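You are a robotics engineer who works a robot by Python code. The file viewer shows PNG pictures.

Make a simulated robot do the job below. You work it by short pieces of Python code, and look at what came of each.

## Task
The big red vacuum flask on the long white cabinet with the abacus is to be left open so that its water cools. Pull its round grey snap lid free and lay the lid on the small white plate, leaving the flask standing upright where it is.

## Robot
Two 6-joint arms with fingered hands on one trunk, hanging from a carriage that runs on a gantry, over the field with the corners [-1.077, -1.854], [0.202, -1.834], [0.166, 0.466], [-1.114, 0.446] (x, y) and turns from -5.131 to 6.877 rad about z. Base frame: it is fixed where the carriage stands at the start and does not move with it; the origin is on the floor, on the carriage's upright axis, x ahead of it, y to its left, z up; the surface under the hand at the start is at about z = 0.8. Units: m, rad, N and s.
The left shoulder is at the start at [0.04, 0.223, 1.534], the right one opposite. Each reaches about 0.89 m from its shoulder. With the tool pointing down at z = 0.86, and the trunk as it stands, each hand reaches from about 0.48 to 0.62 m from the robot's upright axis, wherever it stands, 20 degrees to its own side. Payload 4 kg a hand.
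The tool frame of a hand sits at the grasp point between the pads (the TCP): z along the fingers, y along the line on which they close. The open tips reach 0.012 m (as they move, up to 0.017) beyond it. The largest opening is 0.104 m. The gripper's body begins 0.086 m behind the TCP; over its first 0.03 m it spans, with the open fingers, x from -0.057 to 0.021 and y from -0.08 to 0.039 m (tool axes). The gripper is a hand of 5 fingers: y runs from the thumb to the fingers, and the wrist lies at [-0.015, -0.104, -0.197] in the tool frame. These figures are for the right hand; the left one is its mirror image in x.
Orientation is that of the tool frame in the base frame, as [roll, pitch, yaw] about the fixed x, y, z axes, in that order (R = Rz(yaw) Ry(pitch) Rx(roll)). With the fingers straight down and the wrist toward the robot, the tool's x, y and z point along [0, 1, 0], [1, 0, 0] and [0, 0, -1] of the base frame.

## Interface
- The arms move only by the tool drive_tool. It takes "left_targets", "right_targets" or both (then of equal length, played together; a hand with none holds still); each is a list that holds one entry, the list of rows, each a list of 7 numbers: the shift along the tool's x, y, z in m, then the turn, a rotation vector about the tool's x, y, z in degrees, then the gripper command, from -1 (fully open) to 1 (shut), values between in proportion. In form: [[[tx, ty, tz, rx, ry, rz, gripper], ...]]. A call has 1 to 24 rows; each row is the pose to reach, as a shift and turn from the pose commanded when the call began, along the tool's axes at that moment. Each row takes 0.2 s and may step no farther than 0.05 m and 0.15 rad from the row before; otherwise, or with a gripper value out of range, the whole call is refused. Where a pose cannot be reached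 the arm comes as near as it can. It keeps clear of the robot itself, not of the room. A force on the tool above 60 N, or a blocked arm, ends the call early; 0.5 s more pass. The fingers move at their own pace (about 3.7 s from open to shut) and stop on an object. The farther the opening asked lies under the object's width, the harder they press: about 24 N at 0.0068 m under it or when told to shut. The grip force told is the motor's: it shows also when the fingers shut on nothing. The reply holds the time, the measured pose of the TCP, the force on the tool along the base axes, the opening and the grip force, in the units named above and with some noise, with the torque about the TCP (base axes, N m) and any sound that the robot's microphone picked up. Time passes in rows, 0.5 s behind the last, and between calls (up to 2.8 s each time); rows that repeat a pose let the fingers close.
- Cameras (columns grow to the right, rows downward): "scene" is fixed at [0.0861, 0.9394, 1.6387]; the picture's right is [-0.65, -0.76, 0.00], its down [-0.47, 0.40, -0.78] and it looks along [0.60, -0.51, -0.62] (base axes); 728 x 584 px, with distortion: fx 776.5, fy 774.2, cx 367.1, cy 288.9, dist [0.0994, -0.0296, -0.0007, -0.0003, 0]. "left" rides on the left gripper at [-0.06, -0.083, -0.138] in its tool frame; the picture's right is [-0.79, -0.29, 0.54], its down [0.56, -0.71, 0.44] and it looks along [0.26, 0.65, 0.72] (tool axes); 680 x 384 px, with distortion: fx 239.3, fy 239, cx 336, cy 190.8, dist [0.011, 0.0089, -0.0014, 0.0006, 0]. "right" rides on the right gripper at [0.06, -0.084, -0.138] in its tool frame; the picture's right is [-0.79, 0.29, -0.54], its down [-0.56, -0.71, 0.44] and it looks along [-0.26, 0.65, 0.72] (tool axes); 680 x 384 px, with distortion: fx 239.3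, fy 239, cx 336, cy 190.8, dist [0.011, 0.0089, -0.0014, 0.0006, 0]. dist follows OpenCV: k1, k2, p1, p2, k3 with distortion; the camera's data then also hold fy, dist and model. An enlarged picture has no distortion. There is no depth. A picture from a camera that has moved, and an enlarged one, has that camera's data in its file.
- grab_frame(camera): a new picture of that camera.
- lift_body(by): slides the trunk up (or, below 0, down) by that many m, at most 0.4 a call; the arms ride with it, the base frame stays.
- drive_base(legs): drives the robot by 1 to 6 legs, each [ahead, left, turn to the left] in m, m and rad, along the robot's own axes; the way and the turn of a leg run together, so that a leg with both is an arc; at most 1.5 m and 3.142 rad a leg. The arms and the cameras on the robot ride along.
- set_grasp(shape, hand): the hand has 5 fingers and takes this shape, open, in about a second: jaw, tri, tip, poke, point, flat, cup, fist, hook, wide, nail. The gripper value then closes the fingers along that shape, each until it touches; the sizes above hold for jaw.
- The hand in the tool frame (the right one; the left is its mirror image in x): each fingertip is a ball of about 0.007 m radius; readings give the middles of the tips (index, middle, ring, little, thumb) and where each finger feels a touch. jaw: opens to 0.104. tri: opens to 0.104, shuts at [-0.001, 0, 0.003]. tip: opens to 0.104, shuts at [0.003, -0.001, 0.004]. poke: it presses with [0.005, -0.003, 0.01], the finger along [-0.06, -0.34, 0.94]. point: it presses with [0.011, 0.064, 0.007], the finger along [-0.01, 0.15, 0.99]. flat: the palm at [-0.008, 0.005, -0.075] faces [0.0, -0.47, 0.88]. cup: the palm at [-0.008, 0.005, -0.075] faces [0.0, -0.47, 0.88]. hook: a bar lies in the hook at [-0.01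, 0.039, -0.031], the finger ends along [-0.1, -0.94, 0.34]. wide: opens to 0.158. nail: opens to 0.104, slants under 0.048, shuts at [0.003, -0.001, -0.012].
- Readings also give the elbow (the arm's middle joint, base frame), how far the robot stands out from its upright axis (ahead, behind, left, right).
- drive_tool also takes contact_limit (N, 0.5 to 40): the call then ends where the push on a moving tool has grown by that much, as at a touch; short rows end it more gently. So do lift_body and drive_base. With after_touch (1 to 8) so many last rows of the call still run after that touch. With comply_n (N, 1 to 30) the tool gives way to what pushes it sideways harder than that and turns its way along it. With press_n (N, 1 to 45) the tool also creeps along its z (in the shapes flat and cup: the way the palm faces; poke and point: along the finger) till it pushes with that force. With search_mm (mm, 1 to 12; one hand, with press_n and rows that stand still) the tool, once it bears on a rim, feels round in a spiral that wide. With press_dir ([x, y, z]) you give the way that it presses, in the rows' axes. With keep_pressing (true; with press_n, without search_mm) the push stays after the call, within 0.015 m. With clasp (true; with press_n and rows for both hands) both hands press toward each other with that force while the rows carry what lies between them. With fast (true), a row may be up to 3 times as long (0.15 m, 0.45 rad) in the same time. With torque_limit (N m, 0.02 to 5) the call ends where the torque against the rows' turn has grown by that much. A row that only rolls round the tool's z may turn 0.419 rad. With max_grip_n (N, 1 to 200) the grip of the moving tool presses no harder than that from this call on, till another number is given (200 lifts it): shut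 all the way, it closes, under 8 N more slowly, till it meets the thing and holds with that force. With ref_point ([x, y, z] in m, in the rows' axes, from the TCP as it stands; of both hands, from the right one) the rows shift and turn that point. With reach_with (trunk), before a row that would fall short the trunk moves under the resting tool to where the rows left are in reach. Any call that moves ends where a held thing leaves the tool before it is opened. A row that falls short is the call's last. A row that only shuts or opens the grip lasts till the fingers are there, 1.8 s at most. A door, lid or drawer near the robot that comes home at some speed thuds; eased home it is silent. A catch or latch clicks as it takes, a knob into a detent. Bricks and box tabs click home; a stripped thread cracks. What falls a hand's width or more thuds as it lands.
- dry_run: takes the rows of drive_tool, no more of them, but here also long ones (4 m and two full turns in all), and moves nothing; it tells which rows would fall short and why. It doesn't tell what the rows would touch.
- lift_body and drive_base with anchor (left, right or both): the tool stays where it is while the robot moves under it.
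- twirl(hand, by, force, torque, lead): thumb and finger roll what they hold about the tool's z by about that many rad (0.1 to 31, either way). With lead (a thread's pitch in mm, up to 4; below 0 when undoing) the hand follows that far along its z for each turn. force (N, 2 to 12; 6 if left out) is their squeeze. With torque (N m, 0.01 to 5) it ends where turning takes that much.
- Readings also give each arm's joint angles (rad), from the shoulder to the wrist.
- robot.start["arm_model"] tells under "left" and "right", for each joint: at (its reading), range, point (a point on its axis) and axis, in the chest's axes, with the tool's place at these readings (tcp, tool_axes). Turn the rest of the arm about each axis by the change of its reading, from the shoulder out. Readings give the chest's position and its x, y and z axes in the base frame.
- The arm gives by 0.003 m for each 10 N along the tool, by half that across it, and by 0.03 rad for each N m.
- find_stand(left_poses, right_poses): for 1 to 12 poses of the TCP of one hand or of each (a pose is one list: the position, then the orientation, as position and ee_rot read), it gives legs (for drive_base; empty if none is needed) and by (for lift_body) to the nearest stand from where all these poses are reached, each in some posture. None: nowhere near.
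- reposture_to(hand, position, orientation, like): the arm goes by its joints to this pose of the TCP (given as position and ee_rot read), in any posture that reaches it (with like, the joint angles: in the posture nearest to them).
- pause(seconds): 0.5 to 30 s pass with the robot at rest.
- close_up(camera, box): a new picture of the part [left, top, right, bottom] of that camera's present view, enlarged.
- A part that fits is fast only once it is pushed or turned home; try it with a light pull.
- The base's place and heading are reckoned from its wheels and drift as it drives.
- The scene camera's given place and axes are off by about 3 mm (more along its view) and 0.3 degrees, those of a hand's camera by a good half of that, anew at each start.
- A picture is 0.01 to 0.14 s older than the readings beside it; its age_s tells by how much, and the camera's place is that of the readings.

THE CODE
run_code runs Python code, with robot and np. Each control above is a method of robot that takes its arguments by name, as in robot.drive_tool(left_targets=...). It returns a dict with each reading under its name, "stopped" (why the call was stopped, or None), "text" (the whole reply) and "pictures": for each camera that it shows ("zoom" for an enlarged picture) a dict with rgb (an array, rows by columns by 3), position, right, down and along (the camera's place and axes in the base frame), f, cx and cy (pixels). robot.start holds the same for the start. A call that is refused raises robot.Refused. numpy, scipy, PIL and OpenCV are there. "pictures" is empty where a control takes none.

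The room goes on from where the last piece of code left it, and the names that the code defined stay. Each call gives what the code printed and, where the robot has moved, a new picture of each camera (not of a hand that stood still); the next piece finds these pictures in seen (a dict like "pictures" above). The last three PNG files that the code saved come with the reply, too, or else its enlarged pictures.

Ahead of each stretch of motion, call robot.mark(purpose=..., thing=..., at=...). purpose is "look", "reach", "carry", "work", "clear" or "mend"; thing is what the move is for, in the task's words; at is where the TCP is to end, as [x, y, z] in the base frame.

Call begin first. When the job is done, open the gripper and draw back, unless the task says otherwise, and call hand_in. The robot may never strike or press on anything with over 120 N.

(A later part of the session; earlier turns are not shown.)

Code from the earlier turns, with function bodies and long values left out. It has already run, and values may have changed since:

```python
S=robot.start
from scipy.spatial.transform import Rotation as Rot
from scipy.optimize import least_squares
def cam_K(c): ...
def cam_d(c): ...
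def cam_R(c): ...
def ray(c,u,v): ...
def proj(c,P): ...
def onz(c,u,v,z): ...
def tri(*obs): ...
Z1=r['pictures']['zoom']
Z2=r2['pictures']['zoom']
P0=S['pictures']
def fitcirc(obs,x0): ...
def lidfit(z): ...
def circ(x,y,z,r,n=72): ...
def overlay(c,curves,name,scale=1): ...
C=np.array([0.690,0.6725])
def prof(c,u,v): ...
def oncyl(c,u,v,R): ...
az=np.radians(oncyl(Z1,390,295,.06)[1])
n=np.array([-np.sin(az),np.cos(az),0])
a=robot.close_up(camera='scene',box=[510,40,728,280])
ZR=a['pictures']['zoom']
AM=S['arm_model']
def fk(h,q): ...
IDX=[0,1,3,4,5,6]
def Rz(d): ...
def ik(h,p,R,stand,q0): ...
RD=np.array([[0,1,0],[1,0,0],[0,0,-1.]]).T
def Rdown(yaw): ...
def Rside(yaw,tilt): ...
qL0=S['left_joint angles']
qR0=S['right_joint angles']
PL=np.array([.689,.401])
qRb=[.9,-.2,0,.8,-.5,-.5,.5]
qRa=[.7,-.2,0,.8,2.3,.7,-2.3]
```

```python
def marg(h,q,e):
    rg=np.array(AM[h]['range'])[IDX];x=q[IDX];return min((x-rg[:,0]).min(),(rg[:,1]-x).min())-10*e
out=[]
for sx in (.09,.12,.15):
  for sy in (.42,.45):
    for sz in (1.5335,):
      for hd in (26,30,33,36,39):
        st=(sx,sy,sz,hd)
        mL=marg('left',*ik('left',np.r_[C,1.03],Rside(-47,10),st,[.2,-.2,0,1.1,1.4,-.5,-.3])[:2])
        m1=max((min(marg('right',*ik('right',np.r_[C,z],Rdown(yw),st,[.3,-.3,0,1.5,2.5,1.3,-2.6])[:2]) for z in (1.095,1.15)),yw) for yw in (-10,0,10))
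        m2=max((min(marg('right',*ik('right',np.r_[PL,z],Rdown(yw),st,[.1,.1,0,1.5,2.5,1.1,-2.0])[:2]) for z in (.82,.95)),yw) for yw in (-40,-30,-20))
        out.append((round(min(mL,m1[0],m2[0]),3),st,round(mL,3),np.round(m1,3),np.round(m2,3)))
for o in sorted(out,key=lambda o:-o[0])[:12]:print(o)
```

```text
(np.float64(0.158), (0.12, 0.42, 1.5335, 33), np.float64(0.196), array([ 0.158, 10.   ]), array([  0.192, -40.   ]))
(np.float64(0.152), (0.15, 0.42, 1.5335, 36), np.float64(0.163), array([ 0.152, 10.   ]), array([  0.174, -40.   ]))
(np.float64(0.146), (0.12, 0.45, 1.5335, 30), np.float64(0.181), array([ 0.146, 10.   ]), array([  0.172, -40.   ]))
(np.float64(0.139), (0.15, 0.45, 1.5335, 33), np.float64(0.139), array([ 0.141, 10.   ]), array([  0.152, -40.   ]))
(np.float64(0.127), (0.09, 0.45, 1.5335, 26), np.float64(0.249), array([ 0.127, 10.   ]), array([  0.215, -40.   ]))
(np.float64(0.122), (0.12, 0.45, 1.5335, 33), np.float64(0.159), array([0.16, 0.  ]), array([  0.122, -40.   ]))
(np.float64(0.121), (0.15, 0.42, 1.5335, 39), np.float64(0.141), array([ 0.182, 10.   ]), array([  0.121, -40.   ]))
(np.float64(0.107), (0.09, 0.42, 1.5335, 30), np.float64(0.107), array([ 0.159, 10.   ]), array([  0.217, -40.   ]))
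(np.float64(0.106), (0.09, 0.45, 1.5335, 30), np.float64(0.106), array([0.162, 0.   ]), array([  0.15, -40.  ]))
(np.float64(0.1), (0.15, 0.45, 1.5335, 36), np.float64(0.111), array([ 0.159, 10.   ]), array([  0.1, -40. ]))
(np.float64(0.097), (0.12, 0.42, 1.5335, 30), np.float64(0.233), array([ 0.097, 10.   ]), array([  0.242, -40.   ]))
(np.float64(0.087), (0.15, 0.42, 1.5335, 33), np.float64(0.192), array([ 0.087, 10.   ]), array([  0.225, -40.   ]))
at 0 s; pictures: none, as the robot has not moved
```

```python
def pose(rd,h): return np.array(rd[h+'_position'],float),Rot.from_euler('xyz',rd[h+'_ee_rot']).as_matrix()
pR,RR=pose(S,'right');pL,RL=pose(S,'left')
def intool(c,u,v,p,R,x):
    o,d=ray(c,u,v);o=R.T@(o-p);d=R.T@d;return o+d*(x-o[0])/d[0]
for n,uv,x in [('itip',(247,436),.011),('idip',(254,420),.018),('ipip',(266,392),.02),('imcp',(300,345),.02),('ttip',(415,513),0),('tip',(403,480),.009),('tmcp',(395,427),.01),('tbase',(390,355),0)]:
    print(n,intool(ZR,*uv,pR,RR,x))
for n,a,b in [('tip',(403,480),(305,298)),('tmcp',(395,427),(346,262))]:
    p,e=tri((ZR,*a),(P0['right'],*b));print(n,RR.T@(p-pR),e)
STAND=(.12,.43,1.5335,32)
Rb=Rz(32)
qLg,e,_=ik('left',np.r_[C,1.03],Rside(-47,10),STAND,[.2,-.2,0,1.1,1.4,-.5,-.3]);print(qLg,e)
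zt=Rside(-47,10)[:,2]
qLp,e,pts=ik('left',np.r_[C,1.03]-.11*zt,Rside(-47,10),STAND,qLg);print(qLp,e,pts[3],pts[5])
ST0=(0,0,1.5335,0)
for yaw,tilt in [(-60,15),(-70,15),(-79,10)]:
    qLr,e,pts=ik('left',[.43,.19,1.06],Rside(yaw,tilt),ST0,qLp);print(yaw,qLr,e,pts[3],pts[5],np.degrees(Rot.from_matrix(RL.T@Rside(yaw,tilt)).magnitude()))
def rows_from(p0,R0,poses,g):
    g=np.broadcast_to(g,(len(poses),))
    return [[[*map(float,R0.T@(p-p0)),*map(float,Rot.from_matrix(R0.T@R).as_rotvec(degrees=True)),float(gi)] for (p,R),gi in zip(poses,g)]]
def ease(n):
    t=np.arange(1,n+1)/n;return .5*t+.5*(3*t*t-2*t**3)
def line(p0,R0,p1,R1,n):
    rv=Rot.from_matrix(R0.T@R1).as_rotvec()
    return [(p0+(np.array(p1)-p0)*s,R0@Rot.from_rotvec(rv*s).as_matrix()) for s in ease(n)]
def steps(p0,R0,poses):
    L=[(p0,R0)]+poses
    return max(np.linalg.norm(a[0]-b[0]) for a,b in zip(L,L[1:])),max(Rot.from_matrix(a[1].T@b[1]).magnitude() for a,b in zip(L,L[1:]))
def track(h,poses,stand,q):
    for p,R in poses:
        q,e,pts=ik(h,p,R,stand,q);print('  ',p,q,round(e,4),pts[3],pts[5])
pathL=line(pL,RL,[.43,.19,1.06],Rside(-62,15),15)
pRr=Rb.T@(np.r_[C,0]-[.12,.43,0])+[-.015,0,1.165]
pathR=line(pR,RR,pRr,Rdown(5-32),15)
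print(steps(pL,RL,pathL),steps(pR,RR,pathR))
track('left',pathL[::2],ST0,qL0);track('right',pathR[::2],ST0,qR0)
print(robot.dry_run(left_targets=rows_from(pL,RL,pathL,-1),right_targets=rows_from(pR,RR,pathR,-1))['text'])
```

```text
itip [ 0.011  0.058 -0.001]
idip [ 0.018  0.05  -0.02 ]
ipip [ 0.02   0.043 -0.045]
imcp [ 0.02   0.025 -0.085]
ttip [ 0.    -0.06  -0.002]
tip [ 0.009 -0.053 -0.026]
tmcp [ 0.01  -0.041 -0.057]
tbase [ 0.    -0.022 -0.093]
tip [ 0.015 -0.053 -0.03 ] [0.0026606650146770348, 0.002660665014677261]
tmcp [ 0.02  -0.045 -0.064] [0.0017343835724264473, 0.001734383572426655]
[ 0.549 -0.2    0.     0.554  1.834 -0.598 -0.72 ] 3.289108843501121e-11
[ 0.275 -0.082  0.     1.126  1.477 -0.682 -0.201] 9.421209936670197e-09 [0.154 0.681 1.212] [0.406 0.824 1.069]
-60 [-0.387  0.213  0.     1.878  1.383 -0.339  0.179] 2.448958940656823e-09 [-0.059  0.296  1.211] [0.242 0.306 1.097] 79.89250875766315
-70 [-0.323  0.329  0.     1.809  1.621 -0.489  0.029] 2.814652555043088e-11 [-0.035  0.334  1.215] [0.265 0.337 1.097] 77.20023347159393
-79 [-0.224  0.403  0.     1.64   1.944 -0.69  -0.189] 4.982099195898516e-14 [-0.001  0.358  1.218] [0.29  0.363 1.08 ] 80.60493023613078
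(np.float64(0.02317195233873932), 0.11519919924487694) (np.float64(0.021571436153894737), 0.0391688182270277)
   [0.305 0.414 0.984] [-0.634  0.63   0.     1.934  0.334 -0.597  0.38 ] 0.0 [-0.1    0.426  1.291] [0.197 0.437 1.178]
   [0.32  0.387 0.993] [-0.614  0.622  0.     1.955  0.449 -0.57   0.406] 0.0 [-0.096  0.423  1.287] [0.204 0.433 1.178]
   [0.338 0.354 1.004] [-0.581  0.592  0.     1.969  0.595 -0.533  0.421] 0.0 [-0.091  0.415  1.278] [0.211 0.425 1.174]
   [0.36  0.316 1.017] [-0.539  0.536  0.     1.971  0.761 -0.492  0.414] 0.0 [-0.086  0.399  1.264] [0.218 0.411 1.162]
   [0.381 0.278 1.03 ] [-0.491  0.457  0.     1.958  0.936 -0.451  0.378] 0.0 [-0.079  0.375  1.247] [0.226 0.39  1.145]
   [0.401 0.241 1.042] [-0.445  0.371  0.     1.932  1.115 -0.415  0.315] 0.0 [-0.071  0.348  1.231] [0.233 0.363 1.126]
   [0.418 0.211 1.053] [-0.405  0.294  0.     1.899  1.29  -0.385  0.23 ] 0.0 [-0.062  0.323  1.219] [0.241 0.335 1.109]
   [0.43 0.19 1.06] [-0.376  0.24   0.     1.867  1.438 -0.366  0.145] 0.0 [-0.055  0.305  1.212] [0.247 0.313 1.097]
   [0.617 0.078 0.988] [ 0.994 -0.391  0.     0.035  2.359  0.556 -2.284] 0.0041 [ 0.323 -0.092  1.385] [0.516 0.068 1.184]
   [0.615 0.057 1.009] [ 1.025 -0.383  0.     0.035  2.375  0.62  -2.263] 0.0218 [ 0.328 -0.094  1.394] [0.528 0.063 1.199]
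   [0.612 0.031 1.036] [ 1.067 -0.371  0.     0.035  2.399  0.706 -2.241] 0.0431 [ 0.335 -0.098  1.405] [0.545 0.057 1.219]
   [0.608 0.002 1.065] [ 1.118 -0.354  0.     0.035  2.429  0.807 -2.223] 0.0649 [ 0.343 -0.104  1.419] [0.565 0.048 1.245]
   [ 0.605 -0.028  1.096] [ 1.172 -0.332  0.     0.035  2.46   0.911 -2.209] 0.085 [ 0.351 -0.111  1.435] [0.585 0.037 1.273]
   [ 0.602 -0.056  1.124] [ 1.224 -0.308  0.     0.035  2.489  1.007 -2.201] 0.1016 [ 0.359 -0.119  1.451] [0.604 0.023 1.301]
   [ 0.599 -0.08   1.148] [ 1.269 -0.283  0.     0.035  2.512  1.085 -2.197] 0.1139 [ 0.364 -0.127  1.464] [0.619 0.009 1.326]
   [ 0.597 -0.096  1.165] [ 1.3   -0.264  0.     0.035  2.527  1.138 -2.196] 0.1217 [ 0.368 -0.133  1.474] [ 0.63  -0.003  1.344]
right hand would fall short: row 1, 2, 3, 4, 5, 6, 7, 8, 9, 10, 11, 12, 13, 14, 15 (row 1: joint 2, 3 at its end (1 is at the shoulder); short by 0.006 m and 0.017 rad; the last pose is in reach with the trunk moved by -0.2 m; with reach_with the robot looks for a place from which the rows are in reach)
left fingertips at the last pose, as now bent (base frame): [[0.483, 0.213, 1.07], [0.482, 0.218, 1.05], [0.477, 0.226, 1.03], [0.463, 0.245, 1.012], [0.378, 0.162, 1.06]]
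right fingertips at the last pose, as now bent (base frame): [[0.653, -0.113, 1.162], [0.644, -0.132, 1.161], [0.635, -0.151, 1.165], [0.62, -0.17, 1.183], [0.544, -0.07, 1.163]]
at 0 s; pictures: scene
```

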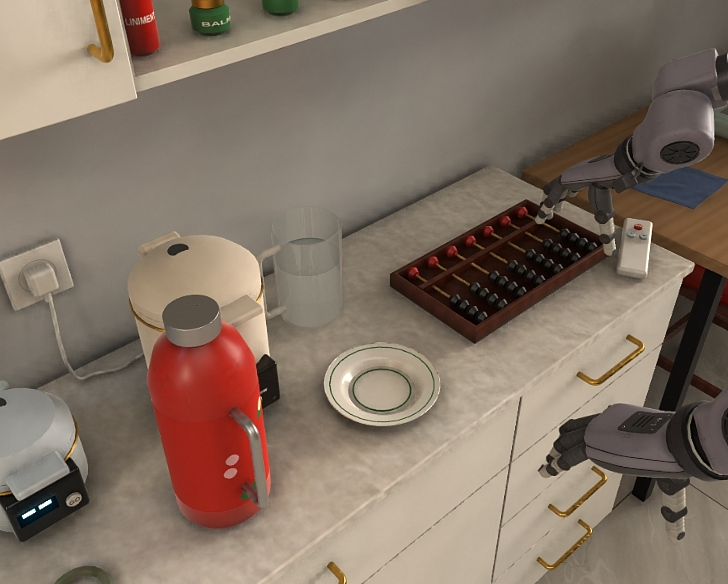

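```python
def show(rd,hs=('left','right')):
    print('stopped:',rd['stopped'],'t',rd.get('time'))
    for h in hs:
        print(h,{k[len(h)+1:]:v for k,v in rd.items() if k.startswith(h+'_')})
    print(rd.get('robot x, y, heading'),rd.get('chest position'))
pathL=line(pL,RL,[.41,.20,1.06],Rside(-66,14),13);print(steps(pL,RL,pathL))
robot.mark(purpose='reach',thing='red vacuum flask',at=[.41,.20,1.06])
rd=robot.drive_tool(left_targets=rows_from(pL,RL,pathL,-1))
rd=robot.set_grasp(shape='wide',hand='left');print(rd['text'])
STAND=(.145,.44,1.5335,32)
pRr=Rb.T@(np.r_[C,0]-[.145,.44,0])+[-.015,-.01,1.16]
qRr,e,_=ik('right',pRr,Rdown(5-32),ST0,[.35,-.3,0,1.7,2.6,1.45,-2.75]);print(pRr,qRr,e)
for s in np.linspace(0,1,6):
    p,R,pts=fk('right',np.array(qR0)*(1-s)+qRr*s);print(p+[0,0,1.5335],R[:,2],pts[5]+[0,0,1.5335])
```

```text
(np.float64(0.025061653633222603), 0.13259317435509843)
time: 4.0
left_position: [0.4093, 0.2021, 1.06]
left_ee_rot: [-3.141, 1.329, 1.992]
left_contact_force: [0.0, 0.4, 0.6]
left_moment: [0.0, 0.01, -0.01]
left_opening: 0.146
left_gripper_force: 0.1
left_shape: wide
left_fingertips: [[-0.0141, 0.0858, -0.0156], [0.0098, 0.0839, -0.0131], [0.0342, 0.0821, -0.016], [0.0588, 0.0732, -0.0327], [0.0003, -0.0844, -0.0135]]
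left_joint angles: [-0.407, 0.363, 0.0, 1.85, 1.742, -0.389, -0.051]
left_elbow: [-0.0591, 0.3458, 1.2273]
right_position: [0.6178, 0.085, 0.9812]
right_ee_rot: [-3.142, 0.001, 1.57]
right_contact_force: [-1.3, 0.2, -0.1]
right_moment: [-0.04, 0.0, 0.01]
right_opening: 0.1037
right_gripper_force: 0.1
right_shape: jaw
right_fingertips: [[0.0112, 0.0585, 0.0032], [-0.0103, 0.0586, 0.0038], [-0.0313, 0.0593, 0.0001], [-0.055, 0.0548, -0.0181], [0.0003, -0.0593, 0.002]]
right_joint angles: [0.953, -0.393, 0.0, 0.087, 2.375, 0.553, -2.332]
right_elbow: [0.3195, -0.0921, 1.3751]
trunk travel left (down, up): [-0.707, 0.093]
robot x, y, heading: [-0.0012, -0.0034, -0.005]
stands out: [0.693, 0.12, 0.409, 0.295]
chest position: [-0.0002, 0.0011, 1.5335]
chest axes: [[1.0, 0.0, 0.0], [0.0, 1.0, 0.0], [0.0, 0.0, 1.0]]
[ 0.57  -0.102  1.16 ] [ 0.344 -0.312  0.     1.777  2.562  1.505 -2.802] 4.501203265635321e-12
[0.617 0.086 0.981] [-0.     0.001 -1.   ] [0.512 0.071 1.178]
[0.651 0.058 1.008] [ 0.029 -0.034 -0.999] [0.539 0.061 1.203]
[0.663 0.02  1.042] [ 0.034 -0.053 -0.998] [0.551 0.039 1.235]
[ 0.652 -0.022  1.08 ] [ 0.024 -0.052 -0.998] [0.544 0.008 1.273]
[ 0.621 -0.064  1.119] [ 0.01  -0.033 -0.999] [ 0.517 -0.029  1.315]
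[ 0.57  -0.102  1.16 ] [-0.  0. -1.] [ 0.47  -0.068  1.357]
at 4 s; pictures: scene, left
```

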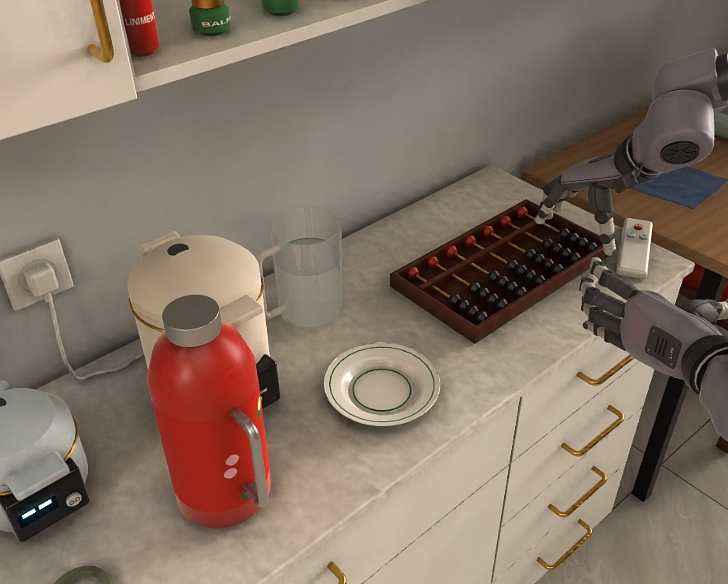

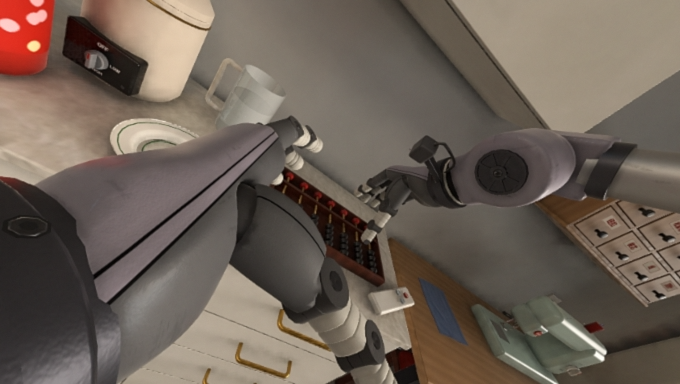

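```python
L1=seen['left']
o1,d1=ray(P0['scene'],70,119)
for uv in [(452,0),(500,64),(545,124),(440,5),(480,70),(400,0),(480,95)]:
    o2,d2=ray(L1,*uv)
    t=np.linalg.solve(np.c_[d1[[0,2]],-d2[[0,2]]],(o2-o1)[[0,2]]);print(uv,o2+t[1]*d2)
a=robot.close_up(camera='left',box=[380,0,680,170])
```

```text
(452, 0) [0.785 0.179 1.304]
(500, 64) [0.786 0.036 1.303]
(545, 124) [ 0.79  -0.134  1.301]
(440, 5) [0.805 0.185 1.294]
(480, 70) [0.824 0.038 1.285]
(400, 0) [0.861 0.239 1.267]
(480, 95) [ 0.863 -0.022  1.266]
at 4 s; pictures: 016_zoom.png
```

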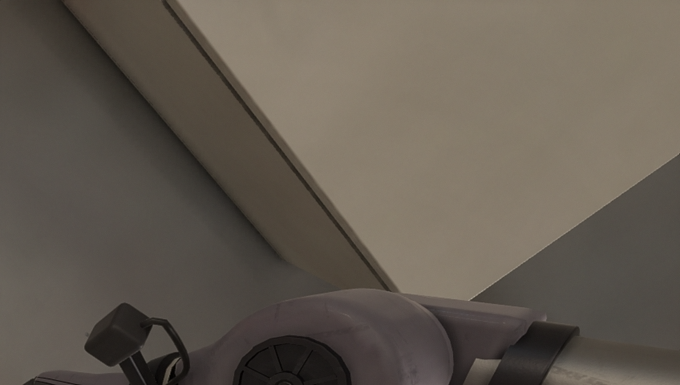

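```python
def eul(R): return [float(a) for a in Rot.from_matrix(R).as_euler('xyz')]
def fl(p): return [float(a) for a in p]
pEnd=Rb@pRr+[.145,.44,0]
robot.mark(purpose='reach',thing='round grey snap lid',at=fl(pEnd))
rd=robot.reposture_to(hand='right',position=fl(pRr),orientation=eul(Rdown(5-32)),like=fl(qRr));show(rd,('right',))
assert rd['stopped'] is None and np.linalg.norm(np.array(rd['right_position'])-pRr)<.01
th=np.radians(32);al=Rz(-16)[:2,:2]@np.array([.145,.44])/(np.sin(th/2)/(th/2));print(al)
rd=robot.drive_base(legs=[[float(al[0]),float(al[1]),float(th)]]);print(rd['text'])
```

```text
Traceback (most recent call last):
  File "code11", line 6, in <module>
    rd=robot.reposture_to(hand='right',position=fl(pRr),orientation=eul(Rdown(5-32)),like=fl(qRr));show(rd,('right',))
Refused: it found no way there; nothing moved
at 4 s; pictures: scene
```

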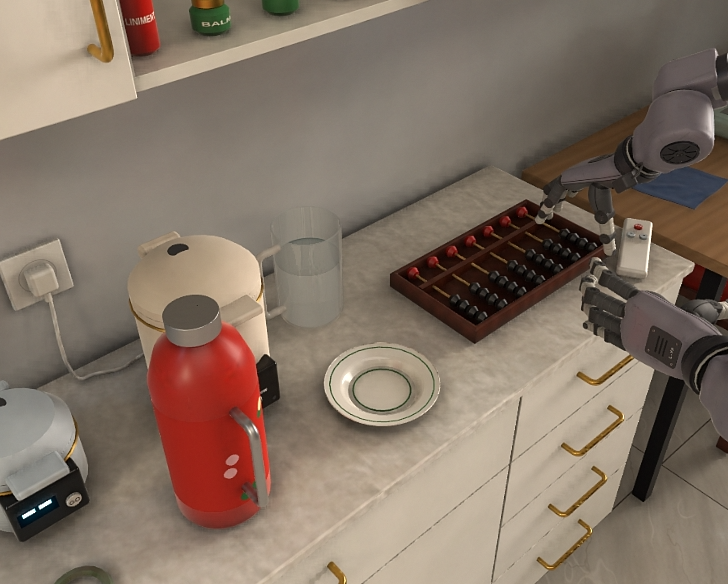

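```python
def dry(h,p0,R0,poses,g=-1):
    try:
        t=robot.dry_run(**{h+'_targets':rows_from(p0,R0,poses,g)})['text'];return t.split('\n')[0]
    except robot.Refused as e: return 'REF '+str(e)
for p,yw in [(pRr,-27),(pRr+[0,-.05,0],-27),(pRr+[.04,0,0],-27),(pRr+[0,0,-.06],-27),(pRr+[.05,-.05,0],-27),(pRr+[0,-.1,0],-40)]:
    print(p,yw,ik('right',p,Rdown(yw),ST0,qRr)[0],dry('right',pR,RR,[(p,Rdown(yw))]))
jp=[]
for s in np.linspace(0,1,17)[1:]:
    p,R,pts=fk('right',np.array(qR0)*(1-s)+qRr*s);jp.append((p+[0,0,1.5335],R))
print(dry('right',pR,RR,jp))
for yw in (5,30,50):
    fs=robot.find_stand(left_poses=[fl(np.r_[C,1.03])+eul(Rside(-47,10))]*2,right_poses=[fl(np.r_[C,z])+eul(Rdown(yw)) for z in (1.095,1.15)]);print(yw,fs['text'])
```

```text
[ 0.57  -0.102  1.16 ] -27 [ 0.344 -0.312  0.     1.777  2.562  1.505 -2.802] right hand would fall short: row 1 (row 1: joint 2, 3 at its end (1 is at the shoulder); short by 0.26 m and 0.454 rad; the last pose is in reach with the trunk moved by -0.65 m; with reach_with the robot looks for a place from which the rows are in reach)
[ 0.57  -0.152  1.16 ] -27 [ 0.351 -0.151  0.     1.808  2.718  1.556 -2.788] right hand would fall short: row 1 (row 1: joint 2, 3 at its end (1 is at the shoulder); short by 0.297 m and 0.454 rad; another posture of the arm reaches the last pose; with reach_with the robot looks for a place from which the rows are in reach)
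[ 0.61  -0.102  1.16 ] -27 [ 0.467 -0.264  0.     1.602  2.6    1.478 -2.737] right hand would fall short: row 1 (row 1: joint 2, 3 at its end (1 is at the shoulder); short by 0.254 m and 0.454 rad; the last pose is in reach with the trunk moved by -0.1 m; with reach_with the robot looks for a place from which the rows are in reach)
[ 0.57  -0.102  1.1  ] -27 [ 0.294 -0.278  0.     1.658  2.587  1.359 -2.72 ] right hand would fall short: row 1 (row 1: joint 2, 3 at its end (1 is at the shoulder); short by 0.223 m and 0.471 rad; no clear posture reaches the last pose from here; it does with the tool turned by [0.122, 0.227, 0.0] rad about the base axes; with reach_with the robot looks for a place from which the rows are in reach)
[ 0.62  -0.152  1.16 ] -27 [ 0.492 -0.123  0.     1.591  2.741  1.494 -2.736] right hand would fall short: row 1 (row 1: joint 2, 3 at its end (1 is at the shoulder); short by 0.293 m and 0.454 rad; another posture of the arm reaches the last pose; with reach_with the robot looks for a place from which the rows are in reach)
[ 0.57  -0.202  1.16 ] -40 [ 0.379 -0.064  0.     1.798  2.68   1.641 -2.596] right hand would fall short: row 1 (row 1: joint 2, 3 at its end (1 is at the shoulder); short by 0.338 m and 0.681 rad; another posture of the arm reaches the last pose; with reach_with the robot looks for a place from which the rows are in reach)
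right hand would fall short: row 6, 7, 8, 9, 10, 11, 12, 13, 14, 15, 16 (row 6: joint 3 at its end (1 is at the shoulder); short by 0.018 m and 0.035 rad; the last pose is in reach with the trunk moved by -0.65 m; with reach_with the robot looks for a place from which the rows are in reach)
5 legs: [[0.075, 0.375, 0.0], [0.0, 0.0, 0.524]]
by: -0.3
30 legs: [[0.15, 0.3, 0.0], [0.0, 0.0, 0.524]]
by: -0.4
50 legs: [[0.075, 0.375, 0.0], [0.0, 0.0, 0.524]]
by: -0.3
at 4 s; pictures: scene
```

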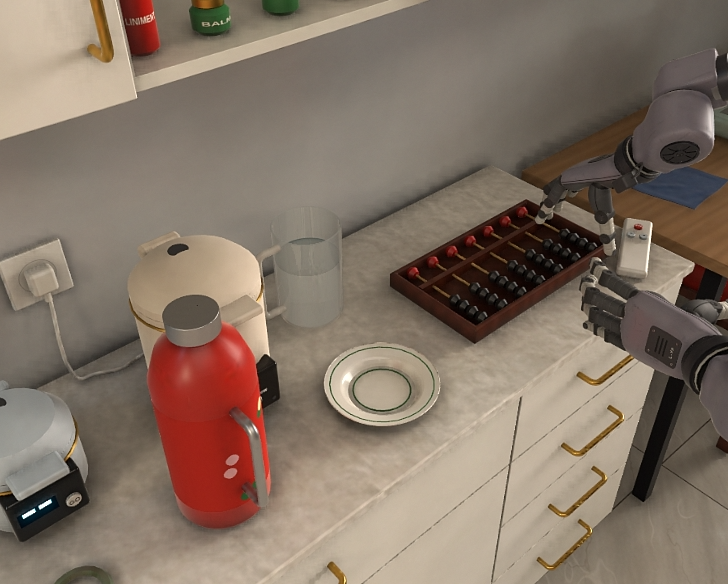

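```python
import time
pL,RL=pose(rd,'left');qL=np.array(rd['left_joint angles'])
t0=time.time()
for q1 in (0.0,.2,.4,.55,.7):
    qa=np.array([q1,.1,0,.8,1.6,-.1,-.3]);qb=qa.copy();qb[1]=-.4
    qs=[qL+(qa-qL)*s for s in (.25,.5,.75,1)]+[qa+(qb-qa)*s for s in np.linspace(0,1,21)[1:]]
    ps=[(fk('left',q)[0]+[0,0,1.5335],fk('left',q)[1]) for q in qs]
    print(q1,dry('left',pL,RL,ps)[:260],round(time.time()-t0,1))
print([ (i+5,round(.1-.025*(i+1),3)) for i in range(20)])
```

```text
0.0 left hand would fall short: row 16, 17, 18, 19, 20, 21, 22, 23, 24 (row 16: the arm would meet the robot's body; short by 0.007 m and 0.017 rad; no clear posture reaches the last pose from here; with reach_with the robot looks for a place from which the rows a 1.0
0.2 left hand would fall short: row 16, 17, 18, 19, 20, 21, 22, 23, 24 (row 16: the arm would meet the robot's body; short by 0.013 m and 0.017 rad; no clear posture reaches the last pose from here; with reach_with the robot looks for a place from which the rows a 2.3
0.4 left hand would fall short: row 17, 18, 19, 20, 21, 22, 23, 24 (row 17: the arm would meet the robot's body; short by 0.009 m and 0.017 rad; no clear posture reaches the last pose from here; with reach_with the robot looks for a place from which the rows are i 3.1
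0.55 left hand would fall short: row 10, 11, 12, 13, 14, 15, 16, 17, 18, 19, 20, 21, 22, 23, 24 (row 10: the arm would meet the other arm; short by 0.014 m and 0.017 rad; no clear posture reaches the last pose from here; with reach_with the robot looks for a place  5.0
0.7 left hand would fall short: row 14, 15, 16, 17, 18, 19, 20, 21, 22, 23, 24 (row 14: the arm would meet the other arm; short by 0.005 m and 0.0 rad; no clear posture reaches the last pose from here; with reach_with the robot looks for a place from which the row 6.5
[(5, 0.075), (6, 0.05), (7, 0.025), (8, 0.0), (9, -0.025), (10, -0.05), (11, -0.075), (12, -0.1), (13, -0.125), (14, -0.15), (15, -0.175), (16, -0.2), (17, -0.225), (18, -0.25), (19, -0.275), (20, -0.3), (21, -0.325), (22, -0.35), (23, -0.375), (24, -0.4)]
at 4 s; pictures: scene
```

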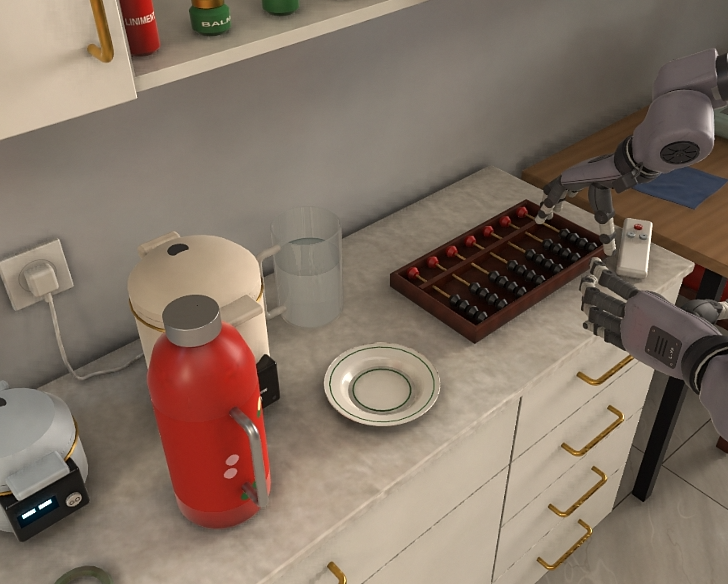

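```python
def marg(h,q,e):
    rg=np.array(AM[h]['range'])[IDX].copy();x=q[IDX]
    rg[1,0]=np.interp(q[0],[.25,.4,.58,.95],[-.18,-.2,-.27,-.39]);rg[2,0]=.6
    return min((x-rg[:,0]).min(),(rg[:,1]-x).min())-10*e
out=[];t0=time.time()
for sx in (.08,.145):
    sy=.44
    for sz in (1.5335,1.43,1.33):
      for hd in (30,35,40,45):
        st=(sx,sy,sz,hd)
        mL=max((marg('left',*ik('left',np.r_[C,1.03],Rside(yw,10),st,[.2,-.1,0,1.3,1.3,-.7,-.1])[:2]),yw) for yw in (-55,-70))
        for br,s1,s2,y1,y2 in [('a',[.3,-.1,0,1.7,2.5,1.3,-2.6],[.1,.1,0,1.5,2.5,1.1,-2.0],(0,12),(-55,-40)),('b',[.3,-.1,0,1.7,.3,-1.3,-.4],[.1,.1,0,1.5,0,-1.,0],(60,80),(10,35))]:
            m1=max((min(marg('right',*ik('right',np.r_[C,z],Rdown(yw),st,s1)[:2]) for z in (1.14,)),yw) for yw in y1)
            m2=max((min(marg('right',*ik('right',np.r_[PL,z],Rdown(yw),st,s2)[:2]) for z in (.82,)),yw) for yw in y2)
            out.append((round(float(min(mL[0],m1[0],m2[0])),3),br,st,np.round(mL,3),np.round(m1,3),np.round(m2,3)))
for o in sorted(out,key=lambda o:-o[0])[:24]:print(o)
print(time.time()-t0)
```

```text
(0.016, 'a', (0.08, 0.44, 1.33, 30), array([  0.016, -70.   ]), array([0.086, 0.   ]), array([  0.213, -55.   ]))
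(0.016, 'b', (0.08, 0.44, 1.33, 30), array([  0.016, -70.   ]), array([ 0.139, 80.   ]), array([ 0.406, 35.   ]))
(-0.018, 'a', (0.145, 0.44, 1.43, 35), array([ -0.018, -70.   ]), array([-0.007, 12.   ]), array([  0.206, -55.   ]))
(-0.018, 'b', (0.145, 0.44, 1.43, 35), array([ -0.018, -70.   ]), array([ 0.05, 80.  ]), array([ 0.379, 35.   ]))
(-0.034, 'a', (0.08, 0.44, 1.33, 35), array([ -0.034, -70.   ]), array([0.093, 0.   ]), array([  0.101, -55.   ]))
(-0.034, 'b', (0.08, 0.44, 1.33, 35), array([ -0.034, -70.   ]), array([ 0.16, 60.  ]), array([ 0.531, 35.   ]))
(-0.046, 'b', (0.145, 0.44, 1.43, 30), array([  0.026, -70.   ]), array([-0.046, 80.   ]), array([ 0.295, 35.   ]))
(-0.049, 'a', (0.145, 0.44, 1.43, 40), array([ -0.049, -70.   ]), array([ 0.12, 12.  ]), array([  0.107, -55.   ]))
(-0.049, 'b', (0.145, 0.44, 1.43, 40), array([ -0.049, -70.   ]), array([ 0.157, 80.   ]), array([ 0.463, 35.   ]))
(-0.053, 'a', (0.145, 0.44, 1.43, 45), array([ -0.053, -70.   ]), array([0.094, 0.   ]), array([  0.002, -55.   ]))
(-0.053, 'b', (0.145, 0.44, 1.43, 45), array([ -0.053, -70.   ]), array([ 0.168, 80.   ]), array([ 0.544, 35.   ]))
(-0.054, 'a', (0.08, 0.44, 1.43, 30), array([ -0.054, -55.   ]), array([ 0.093, 12.   ]), array([  0.253, -55.   ]))
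(-0.054, 'b', (0.08, 0.44, 1.43, 30), array([ -0.054, -55.   ]), array([ 0.137, 80.   ]), array([ 0.352, 35.   ]))
(-0.055, 'b', (0.145, 0.44, 1.33, 30), array([ -0.055, -70.   ]), array([ 0.002, 80.   ]), array([ 0.337, 35.   ]))
(-0.056, 'b', (0.145, 0.44, 1.5335, 30), array([  0.045, -55.   ]), array([-0.056, 80.   ]), array([ 0.266, 35.   ]))
(-0.067, 'a', (0.08, 0.44, 1.33, 40), array([ -0.067, -70.   ]), array([0.019, 0.   ]), array([ -0.04, -55.  ]))
(-0.067, 'b', (0.08, 0.44, 1.33, 40), array([ -0.067, -70.   ]), array([ 0.113, 60.   ]), array([ 0.665, 35.   ]))
(-0.082, 'a', (0.08, 0.44, 1.43, 35), array([ -0.082, -55.   ]), array([0.144, 0.   ]), array([  0.161, -55.   ]))
(-0.082, 'b', (0.08, 0.44, 1.43, 35), array([ -0.082, -55.   ]), array([ 0.227, 80.   ]), array([ 0.44, 35.  ]))
(-0.088, 'a', (0.08, 0.44, 1.43, 40), array([ -0.088, -55.   ]), array([0.149, 0.   ]), array([  0.062, -55.   ]))
(-0.088, 'b', (0.08, 0.44, 1.43, 40), array([ -0.088, -55.   ]), array([ 0.267, 80.   ]), array([ 0.53, 35.  ]))
(-0.119, 'a', (0.145, 0.44, 1.5335, 30), array([  0.045, -55.   ]), array([-0.119, 12.   ]), array([  0.248, -40.   ]))
(-0.121, 'a', (0.145, 0.44, 1.33, 35), array([ -0.121, -70.   ]), array([-0.02, 12.  ]), array([  0.166, -55.   ]))
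(-0.121, 'b', (0.145, 0.44, 1.33, 35), array([ -0.121, -70.   ]), array([-0.025, 60.   ]), array([ 0.46, 35.  ]))
2.1582682132720947
at 4 s; pictures: none, as the robot has not moved
```

```python
from scipy.optimize import minimize
def evalp(x,br,verbose=False):
    sx,sy,sz,hd,yl,tl,y1,y2=x;st=(sx,sy,sz,hd)
    s1,s2={'a':([.6,-.1,0,1.7,2.5,1.3,-2.6],[.2,.1,0,1.5,2.5,1.1,-2.0]),'b':([.6,-.1,0,1.7,.3,-1.3,-.4],[.2,.1,0,1.5,0,-1.,0])}[br]
    L=[('left',np.r_[C,1.03],Rside(yl,tl),[.4,-.1,0,1.3,1.3,-.7,-.1]),('right',np.r_[C,1.095],Rdown(y1),s1),('right',np.r_[C,1.145],Rdown(y1),s1),('right',np.r_[PL,.82],Rdown(y2),s2)]
    ms=[]
    for h,p,R,s in L:
        q,e,pts=ik(h,p,R,st,s);ms.append(marg(h,q,e))
        if verbose:print('   ',h,p,q,round(e,4),pts[3],pts[5],round(ms[-1],3))
    return np.array(ms)
sc=np.array([.1,.1,.1,20,20,20,20,20])
for br,y1,y2 in [('a',5,-40),('b',55,20)]:
  for szb in [(1.15,1.3),(1.35,1.35),(1.42,1.42),(1.5335,1.5335)]:
    x0=np.array([.05,.44,szb[1],27,-55,8,y1,y2])
    bd=np.array([(-.2,.15),(.25,.445),szb,(10,50),(-68,-40),(5,15),(-30,65),(-60,60)])/sc[:,None]
    s=minimize(lambda v:-v[-1],np.r_[x0/sc,0],bounds=list(bd)+[(None,None)],constraints={'type':'ineq','fun':lambda v:evalp(v[:-1]*sc,br)-v[-1]},method='SLSQP',options={'maxiter':40,'eps':1e-3})
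    print(br,s.x[:-1]*sc,s.x[-1]);evalp(s.x[:-1]*sc,br,True)
```

```text
a [  0.021   0.412   1.297  28.331 -68.      5.487   3.106 -50.581] 0.17148741912155493
    left [0.69  0.672 1.03 ] [ 0.868 -0.192  0.     0.771  1.289 -0.908  0.1  ] 0.0 [0.226 0.701 1.102] [0.519 0.817 1.034] 0.171
    right [0.69  0.672 1.095] [ 1.02  -0.219  0.     1.186  2.683  1.635 -2.714] 0.0 [0.393 0.444 1.147] [0.586 0.652 1.292] 0.171
    right [0.69  0.672 1.145] [ 1.114 -0.217  0.     1.172  2.691  1.713 -2.732] 0.0 [0.405 0.449 1.176] [0.586 0.652 1.342] 0.171
    right [0.689 0.401 0.82 ] [ 0.5    0.119  0.     1.3    2.621  1.622 -1.888] 0.0 [0.349 0.289 1.012] [0.611 0.472 1.017] 0.241
a [  0.016   0.414   1.35   26.707 -61.372   6.305   4.864 -40.098] 0.1608815579682435
    left [0.69  0.672 1.03 ] [ 0.792 -0.184  0.     0.754  1.331 -0.757  0.003] 0.0 [0.214 0.693 1.134] [0.504 0.796 1.037] 0.154
    right [0.69  0.672 1.095] [ 0.961 -0.229  0.     1.113  2.701  1.5   -2.712] 0.0 [0.378 0.434 1.183] [0.587 0.649 1.292] 0.161
    right [0.69  0.672 1.145] [ 1.038 -0.231  0.     1.131  2.707  1.591 -2.736] 0.0 [0.388 0.44  1.206] [0.587 0.649 1.342] 0.155
    right [0.689 0.401 0.82 ] [ 0.484  0.107  0.     1.152  2.649  1.363 -1.976] 0.0 [0.335 0.284 1.061] [0.599 0.457 1.017] 0.214
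a [  0.006   0.418   1.42   23.441 -53.09   13.705   7.299 -29.305] 0.13420478774766245
    left [0.69  0.672 1.03 ] [ 0.722 -0.185  0.     0.731  1.24  -0.538 -0.036] 0.0 [0.205 0.679 1.186] [0.489 0.766 1.062] 0.131
    right [0.69  0.672 1.095] [ 0.952 -0.249  0.     0.89   2.718  1.267 -2.695] 0.0 [0.363 0.423 1.251] [0.588 0.644 1.292] 0.141
    right [0.69  0.672 1.145] [ 0.996 -0.256  0.     0.965  2.728  1.38  -2.732] 0.0 [0.368 0.427 1.264] [0.588 0.644 1.342] 0.134
    right [0.689 0.401 0.82 ] [ 0.595  0.073  0.     0.738  2.614  0.969 -2.026] 0.0 [0.34  0.293 1.153] [0.591 0.439 1.017] 0.138
a [  0.073   0.445   1.534  27.851 -40.763  14.526  13.017  60.   ] -0.13052858237165135
    left [0.69  0.672 1.03 ] [ 0.646 -0.206  0.     0.396  2.121 -0.428 -1.007] 0.0005 [0.237 0.705 1.283] [0.474 0.72  1.066] -0.208
    right [0.69  0.672 1.095] [ 0.546 -0.186  0.     1.259  2.775  1.196 -2.81 ] 0.0 [0.361 0.417 1.26 ] [0.592 0.634 1.292] 0.07
    right [0.69  0.672 1.145] [ 0.572 -0.2    0.     1.374  2.776  1.33  -2.854] 0.0 [0.364 0.424 1.266] [0.592 0.634 1.342] 0.067
    right [0.689 0.401 0.82 ] [ 0.58   0.207  0.     0.336  1.043 -0.615 -1.417] 0.0104 [0.431 0.302 1.268] [0.641 0.304 1.025] -0.368
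b [ -0.007   0.417   1.237  27.006 -68.      5.     65.     20.   ] 0.1857698696195754
    left [0.69  0.672 1.03 ] [ 0.954 -0.204  0.     0.786  1.215 -0.896  0.234] 0.0 [0.219 0.704 1.067] [0.519 0.817 1.032] 0.186
    right [0.69  0.672 1.095] [ 1.278 -0.204  0.     0.848  0.226 -1.548 -0.422] 0.0 [0.393 0.449 1.169] [0.659 0.571 1.292] 0.186
    right [0.69  0.672 1.145] [ 1.388 -0.199  0.     0.786  0.244 -1.59  -0.399] 0.0 [0.399 0.45  1.206] [0.659 0.571 1.342] 0.186
    right [0.689 0.401 0.82 ] [ 0.425  0.117  0.     1.484  0.043 -1.268  0.11 ] 0.0 [0.298 0.277 0.939] [0.596 0.351 1.017] 0.327
b [  0.003   0.445   1.35   24.071 -63.815   7.048  65.     20.   ] 0.1515272645530879
    left [0.69  0.672 1.03 ] [ 0.796 -0.188  0.     0.754  1.309 -0.752  0.013] 0.0 [0.215 0.714 1.135] [0.509 0.804 1.039] 0.152
    right [0.69  0.672 1.095] [ 1.044 -0.236  0.     0.951  0.201 -1.445 -0.511] 0.0 [0.376 0.455 1.208] [0.659 0.571 1.292] 0.154
    right [0.69  0.672 1.145] [ 1.115 -0.238  0.     0.975  0.206 -1.533 -0.478] 0.0 [0.384 0.46  1.23 ] [0.659 0.571 1.342] 0.152
    right [0.689 0.401 0.82 ] [ 0.383  0.086  0.     1.194  0.051 -0.933  0.049] 0.0 [0.285 0.294 1.043] [0.596 0.351 1.017] 0.284
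b [  0.022   0.423   1.42   26.224 -56.99   13.576  65.     20.43 ] 0.1322437830590798
    left [0.69  0.672 1.03 ] [ 0.748 -0.205  0.     0.678  1.281 -0.627 -0.11 ] 0.0 [0.216 0.689 1.194] [0.496 0.779 1.062] 0.078
    right [0.69  0.672 1.095] [ 0.919 -0.245  0.     0.962  0.163 -1.328 -0.517] 0.0 [0.374 0.441 1.242] [0.659 0.571 1.292] 0.134
    right [0.69  0.672 1.145] [ 0.968 -0.253  0.     1.029  0.157 -1.439 -0.484] 0.0 [0.38  0.447 1.256] [0.659 0.571 1.342] 0.137
    right [0.689 0.401 0.82 ] [ 0.359  0.062  0.     0.994 -0.002 -0.711  0.1  ] 0.0 [0.3   0.287 1.109] [0.596 0.35  1.017] 0.256
b [  0.078   0.445   1.534  27.801 -40.01   14.474  65.     30.893] 0.024332116931360327
    left [0.69  0.672 1.03 ] [ 0.536 -0.232  0.     0.621  1.867 -0.36  -0.76 ] 0.0 [0.22  0.683 1.261] [0.474 0.718 1.065] 0.021
    right [0.69  0.672 1.095] [ 0.614 -0.248  0.     1.152  0.133 -1.224 -0.572] 0.0 [0.37  0.442 1.278] [0.659 0.571 1.292] 0.034
    right [0.69  0.672 1.145] [ 0.64  -0.265  0.     1.267  0.111 -1.361 -0.542] 0.0 [0.372 0.45  1.285] [0.659 0.571 1.342] 0.024
    right [0.689 0.401 0.82 ] [ 0.364  0.102  0.     0.624  0.373 -0.364 -0.365] 0.0 [0.366 0.306 1.224] [0.607 0.334 1.017] 0.024
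at 4 s; pictures: none, as the robot has not moved
```

```python
evalp([.02,.415,1.3635,26.5,-58,10,5,-38],'a',True)
STAND=(.02,.415,1.3635,26.5);Rb=Rz(26.5)
pRr=np.array([.635,-.13,1.165]);RRr=Rdown(-25)
qRr,e,_=ik('right',pRr,RRr,ST0,[.5,-.15,0,1.6,2.7,1.5,-2.7]);print(qRr,e)
for s in np.linspace(0,1,6):
    p,R,pts=fk('right',np.array(qR0)*(1-s)+qRr*s);print(p+[0,0,1.5335],R[:,2],pts[5]+[0,0,1.5335])
for z in (1.48,1.42,1.3635):
    print(ik('right',pRr,RRr,(0,0,z,0),qRr)[:2],ik('left',pL,RL,(0,0,z,0),qL)[:2])
print(dry('right',pR,RR,[(pRr,RRr)]))
print(dry('left',pL,RL,[(pL+[0,0,.17],RL)]))
```

```text
left [0.69  0.672 1.03 ] [ 0.705 -0.218  0.     0.895  1.141 -0.707  0.123] 0.0 [0.205 0.673 1.127] [0.497 0.784 1.05 ] 0.092
    right [0.69  0.672 1.095] [ 0.932 -0.236  0.     1.124  2.694  1.481 -2.712] 0.0 [0.376 0.433 1.188] [0.587 0.648 1.292] 0.148
    right [0.69  0.672 1.145] [ 1.004 -0.24   0.     1.15   2.699  1.576 -2.738] 0.0 [0.386 0.439 1.21 ] [0.587 0.648 1.342] 0.15
    right [0.689 0.401 0.82 ] [ 0.468  0.104  0.     1.134  2.653  1.311 -1.991] 0.0 [0.334 0.282 1.072] [0.597 0.454 1.017] 0.209
[ 0.539 -0.163  0.     1.521  2.72   1.467 -2.749] 7.0449507060608095e-12
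[0.617 0.086 0.981] [-0.     0.001 -1.   ] [0.512 0.071 1.178]
[0.659 0.04  1.009] [ 0.016 -0.03  -0.999] [0.55  0.046 1.205]
[ 0.681 -0.009  1.043] [ 0.015 -0.043 -0.999] [0.573 0.012 1.238]
[ 0.683 -0.056  1.082] [ 0.008 -0.038 -0.999] [ 0.578 -0.027  1.277]
[ 0.667 -0.097  1.123] [ 0.001 -0.021 -1.   ] [ 0.565 -0.065  1.319]
[ 0.635 -0.13   1.165] [ 0. -0. -1.] [ 0.534 -0.099  1.362]
(array([ 0.602, -0.173,  0.   ,  1.597,  2.711,  1.597, -2.797]), np.float64(1.8421725784661472e-13)) (array([-0.463,  0.374,  0.   ,  2.048,  1.382, -0.366,  0.341]), np.float64(3.069908719487713e-11))
(array([ 0.695, -0.181,  0.   ,  1.649,  2.698,  1.734, -2.843]), np.float64(2.2683008169751498e-10)) (array([-0.497,  0.39 ,  0.   ,  2.222,  1.039, -0.398,  0.718]), np.float64(1.392365222663497e-11))
(array([ 0.8  , -0.185,  0.   ,  1.667,  2.684,  1.852, -2.88 ]), np.float64(7.283674048807393e-10)) (array([-0.505,  0.435,  0.   ,  2.36 ,  0.798, -0.452,  1.016]), np.float64(3.1706311293893043e-13))
right hand would fall short: row 1 (row 1: joint 2, 3 at its end (1 is at the shoulder); short by 0.279 m and 0.436 rad; another posture of the arm reaches the last pose; with reach_with the robot looks for a place from which the rows are in reach)
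every row is in reach
at 4 s; pictures: scene
```

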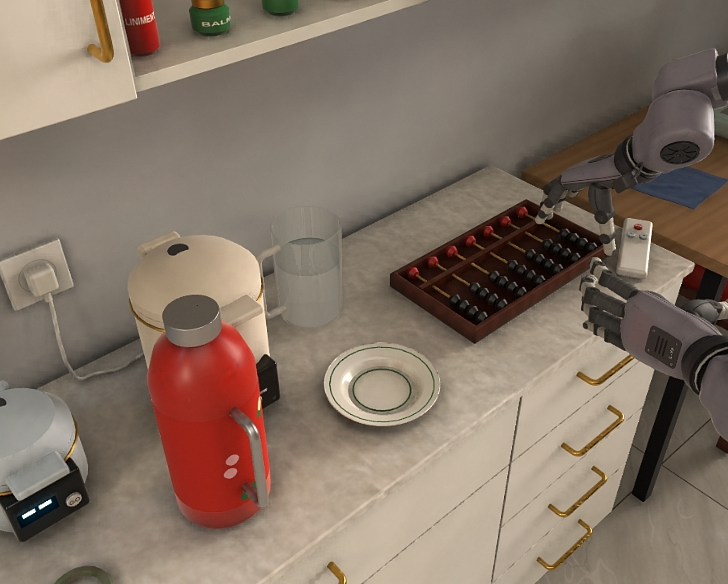

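```python
STAND=(.02,.42,1.3635,26);Rb=Rz(26)
evalp([*STAND,-58,10,5,-38],'a',True)
pRr=np.array([.67,-.12,1.15]);RRr=Rdown(-24)
qRr,e,_=ik('right',pRr,RRr,ST0,qRr);print(qRr,ik('right',pRr,RRr,(0,0,1.3635,0),qRr)[0])
pEnd=Rb@pRr+[.02,.42,0]
robot.mark(purpose='reach',thing='round grey snap lid',at=fl(pEnd))
rd=robot.reposture_to(hand='right',position=fl(pRr),orientation=eul(RRr),like=fl(qRr));show(rd,('right',))
assert rd['stopped'] is None and np.linalg.norm(np.array(rd['right_position'])-pRr)<.01 and np.abs(np.array(rd['right_joint angles'])-qRr).max()<.2
rd=robot.lift_body(by=-.17,anchor='both');print(rd['text'])
```

```text
left [0.69  0.672 1.03 ] [ 0.687 -0.221  0.     0.924  1.121 -0.705  0.143] 0.0 [0.204 0.674 1.123] [0.497 0.784 1.05 ] 0.084
    right [0.69  0.672 1.095] [ 0.925 -0.239  0.     1.134  2.696  1.482 -2.721] 0.0 [0.374 0.436 1.187] [0.587 0.648 1.292] 0.143
    right [0.69  0.672 1.145] [ 0.999 -0.242  0.     1.161  2.701  1.578 -2.747] 0.0 [0.385 0.442 1.208] [0.587 0.648 1.342] 0.148
    right [0.689 0.401 0.82 ] [ 0.467  0.104  0.     1.135  2.655  1.307 -1.999] 0.0 [0.332 0.284 1.071] [0.597 0.454 1.017] 0.207
[ 0.638 -0.158  0.     1.303  2.727  1.359 -2.702] [ 0.859 -0.178  0.     1.481  2.716  1.737 -2.826]
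stopped: None t 6.5
right {'position': [0.6693, -0.1208, 1.1505], 'ee_rot': [-3.141, 0.004, 1.155], 'contact_force': [0.1, -0.9, 0.0], 'moment': [0.0, -0.04, 0.0], 'opening': 0.1038, 'gripper_force': 0.0, 'shape': 'jaw', 'fingertips': [[0.0112, 0.0585, 0.0032], [-0.0103, 0.0586, 0.0038], [-0.0313, 0.0593, 0.0001], [-0.055, 0.0548, -0.0181], [0.0003, -0.0593, 0.002]], 'joint angles': [0.637, -0.157, 0.0, 1.306, 2.726, 1.361, -2.705], 'elbow': [0.2688, -0.1696, 1.277]}
[-0.0012, -0.0034, -0.005] [-0.0002, 0.0011, 1.5332]
time: 9.6
left_position: [0.4095, 0.2004, 1.0615]
left_ee_rot: [-3.134, 1.329, 1.999]
left_contact_force: [-0.2, 0.4, 0.0]
left_moment: [0.01, -0.01, 0.0]
left_opening: 0.1574
left_gripper_force: 0.0
left_shape: wide
left_fingertips: [[-0.0149, 0.0841, -0.0169], [0.0103, 0.0856, -0.0164], [0.0342, 0.0856, -0.0201], [0.0597, 0.0788, -0.0402], [0.0, -0.0858, -0.0152]]
left_joint angles: [-0.504, 0.428, 0.0, 2.361, 0.796, -0.461, 1.014]
left_elbow: [-0.0871, 0.3638, 1.0771]
right_position: [0.6702, -0.1191, 1.1509]
right_ee_rot: [-3.141, 0.004, 1.155]
right_contact_force: [0.2, 0.7, 0.1]
right_moment: [0.0, 0.03, 0.01]
right_opening: 0.1038
right_gripper_force: 0.1
right_shape: jaw
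right_fingertips: [[0.0112, 0.0585, 0.0032], [-0.0103, 0.0586, 0.0038], [-0.0313, 0.0593, 0.0001], [-0.055, 0.0548, -0.0181], [0.0003, -0.0593, 0.002]]
right_joint angles: [0.86, -0.18, 0.0, 1.482, 2.714, 1.738, -2.829]
right_elbow: [0.3167, -0.1627, 1.1647]
trunk travel left (down, up): [-0.537, 0.263]
robot x, y, heading: [-0.0012, -0.0034, -0.005]
stands out: [0.739, 0.154, 0.435, 0.287]
chest position: [-0.0005, 0.0008, 1.363]
chest axes: [[1.0, 0.0, 0.0], [0.0, 1.0, 0.0], [0.0, 0.0, 1.0]]
at 10 s; pictures: scene, right
```

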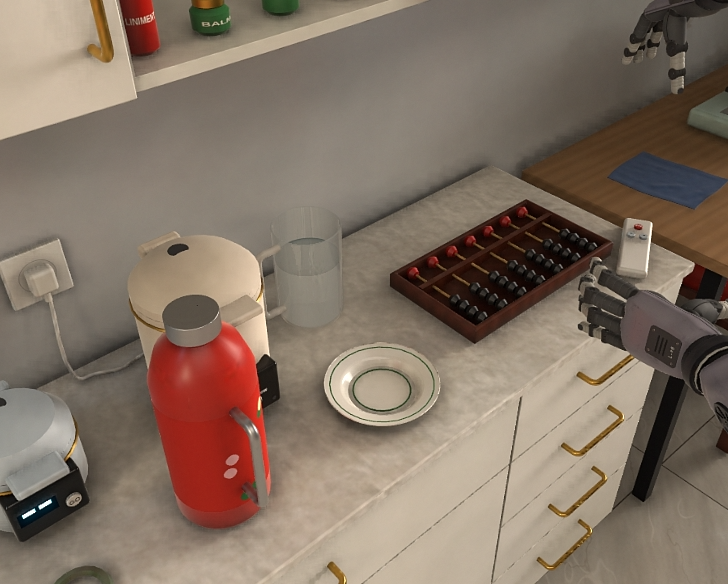

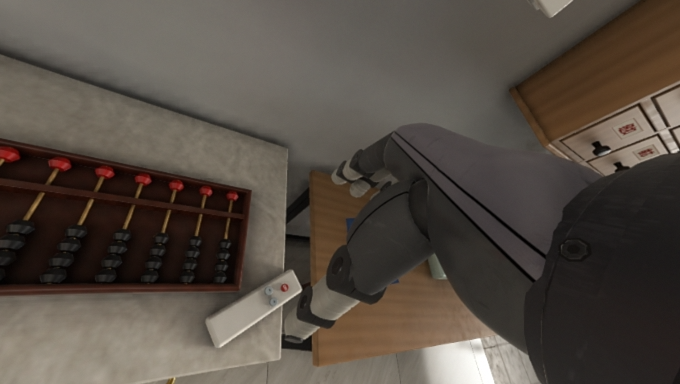

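```python
th=np.radians(26);al=Rz(-13)[:2,:2]@np.array([.02,.42])/(np.sin(th/2)/(th/2));print(al)
rd=robot.drive_base(legs=[[float(al[0]),float(al[1]),float(th)]]);print(rd['stopped'])
rd=robot.set_grasp(shape='tri',hand='right');print(rd['text'])
```

```text
[0.115 0.408]
None
time: 13.2
left_position: [0.2996, 0.7833, 1.0601]
left_ee_rot: [-3.13, 1.329, 2.452]
left_contact_force: [0.0, 0.1, 0.1]
left_moment: [0.01, 0.0, 0.01]
left_opening: 0.1574
left_gripper_force: 0.1
left_shape: wide
left_fingertips: [[-0.0149, 0.0841, -0.0169], [0.0103, 0.0856, -0.0164], [0.0342, 0.0856, -0.0201], [0.0597, 0.0788, -0.0402], [0.0, -0.0858, -0.0152]]
left_joint angles: [-0.504, 0.426, 0.0, 2.36, 0.798, -0.461, 1.011]
left_elbow: [-0.2144, 0.7182, 1.0733]
right_position: [0.6746, 0.6083, 1.1506]
right_ee_rot: [3.14, 0.004, 1.603]
right_contact_force: [-0.4, -0.1, 0.7]
right_moment: [0.02, -0.01, 0.0]
right_opening: 0.104
right_gripper_force: 0.0
right_shape: tri
right_fingertips: [[0.0112, 0.0585, 0.0032], [-0.0103, 0.0586, 0.0038], [-0.0256, -0.0072, -0.05], [-0.0419, -0.0111, -0.0547], [0.0003, -0.0593, 0.002]]
right_joint angles: [0.859, -0.18, 0.0, 1.48, 2.712, 1.737, -2.829]
right_elbow: [0.3737, 0.4167, 1.167]
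trunk travel left (down, up): [-0.537, 0.263]
robot x, y, heading: [0.0185, 0.4247, 0.453]
stands out: [0.739, 0.154, 0.435, 0.287]
chest position: [0.0187, 0.424, 1.3639]
chest axes: [[0.8998, 0.4363, 0.0], [-0.4363, 0.8998, 0.0], [0.0, 0.0, 1.0]]
at 13 s; pictures: scene, right, left
```

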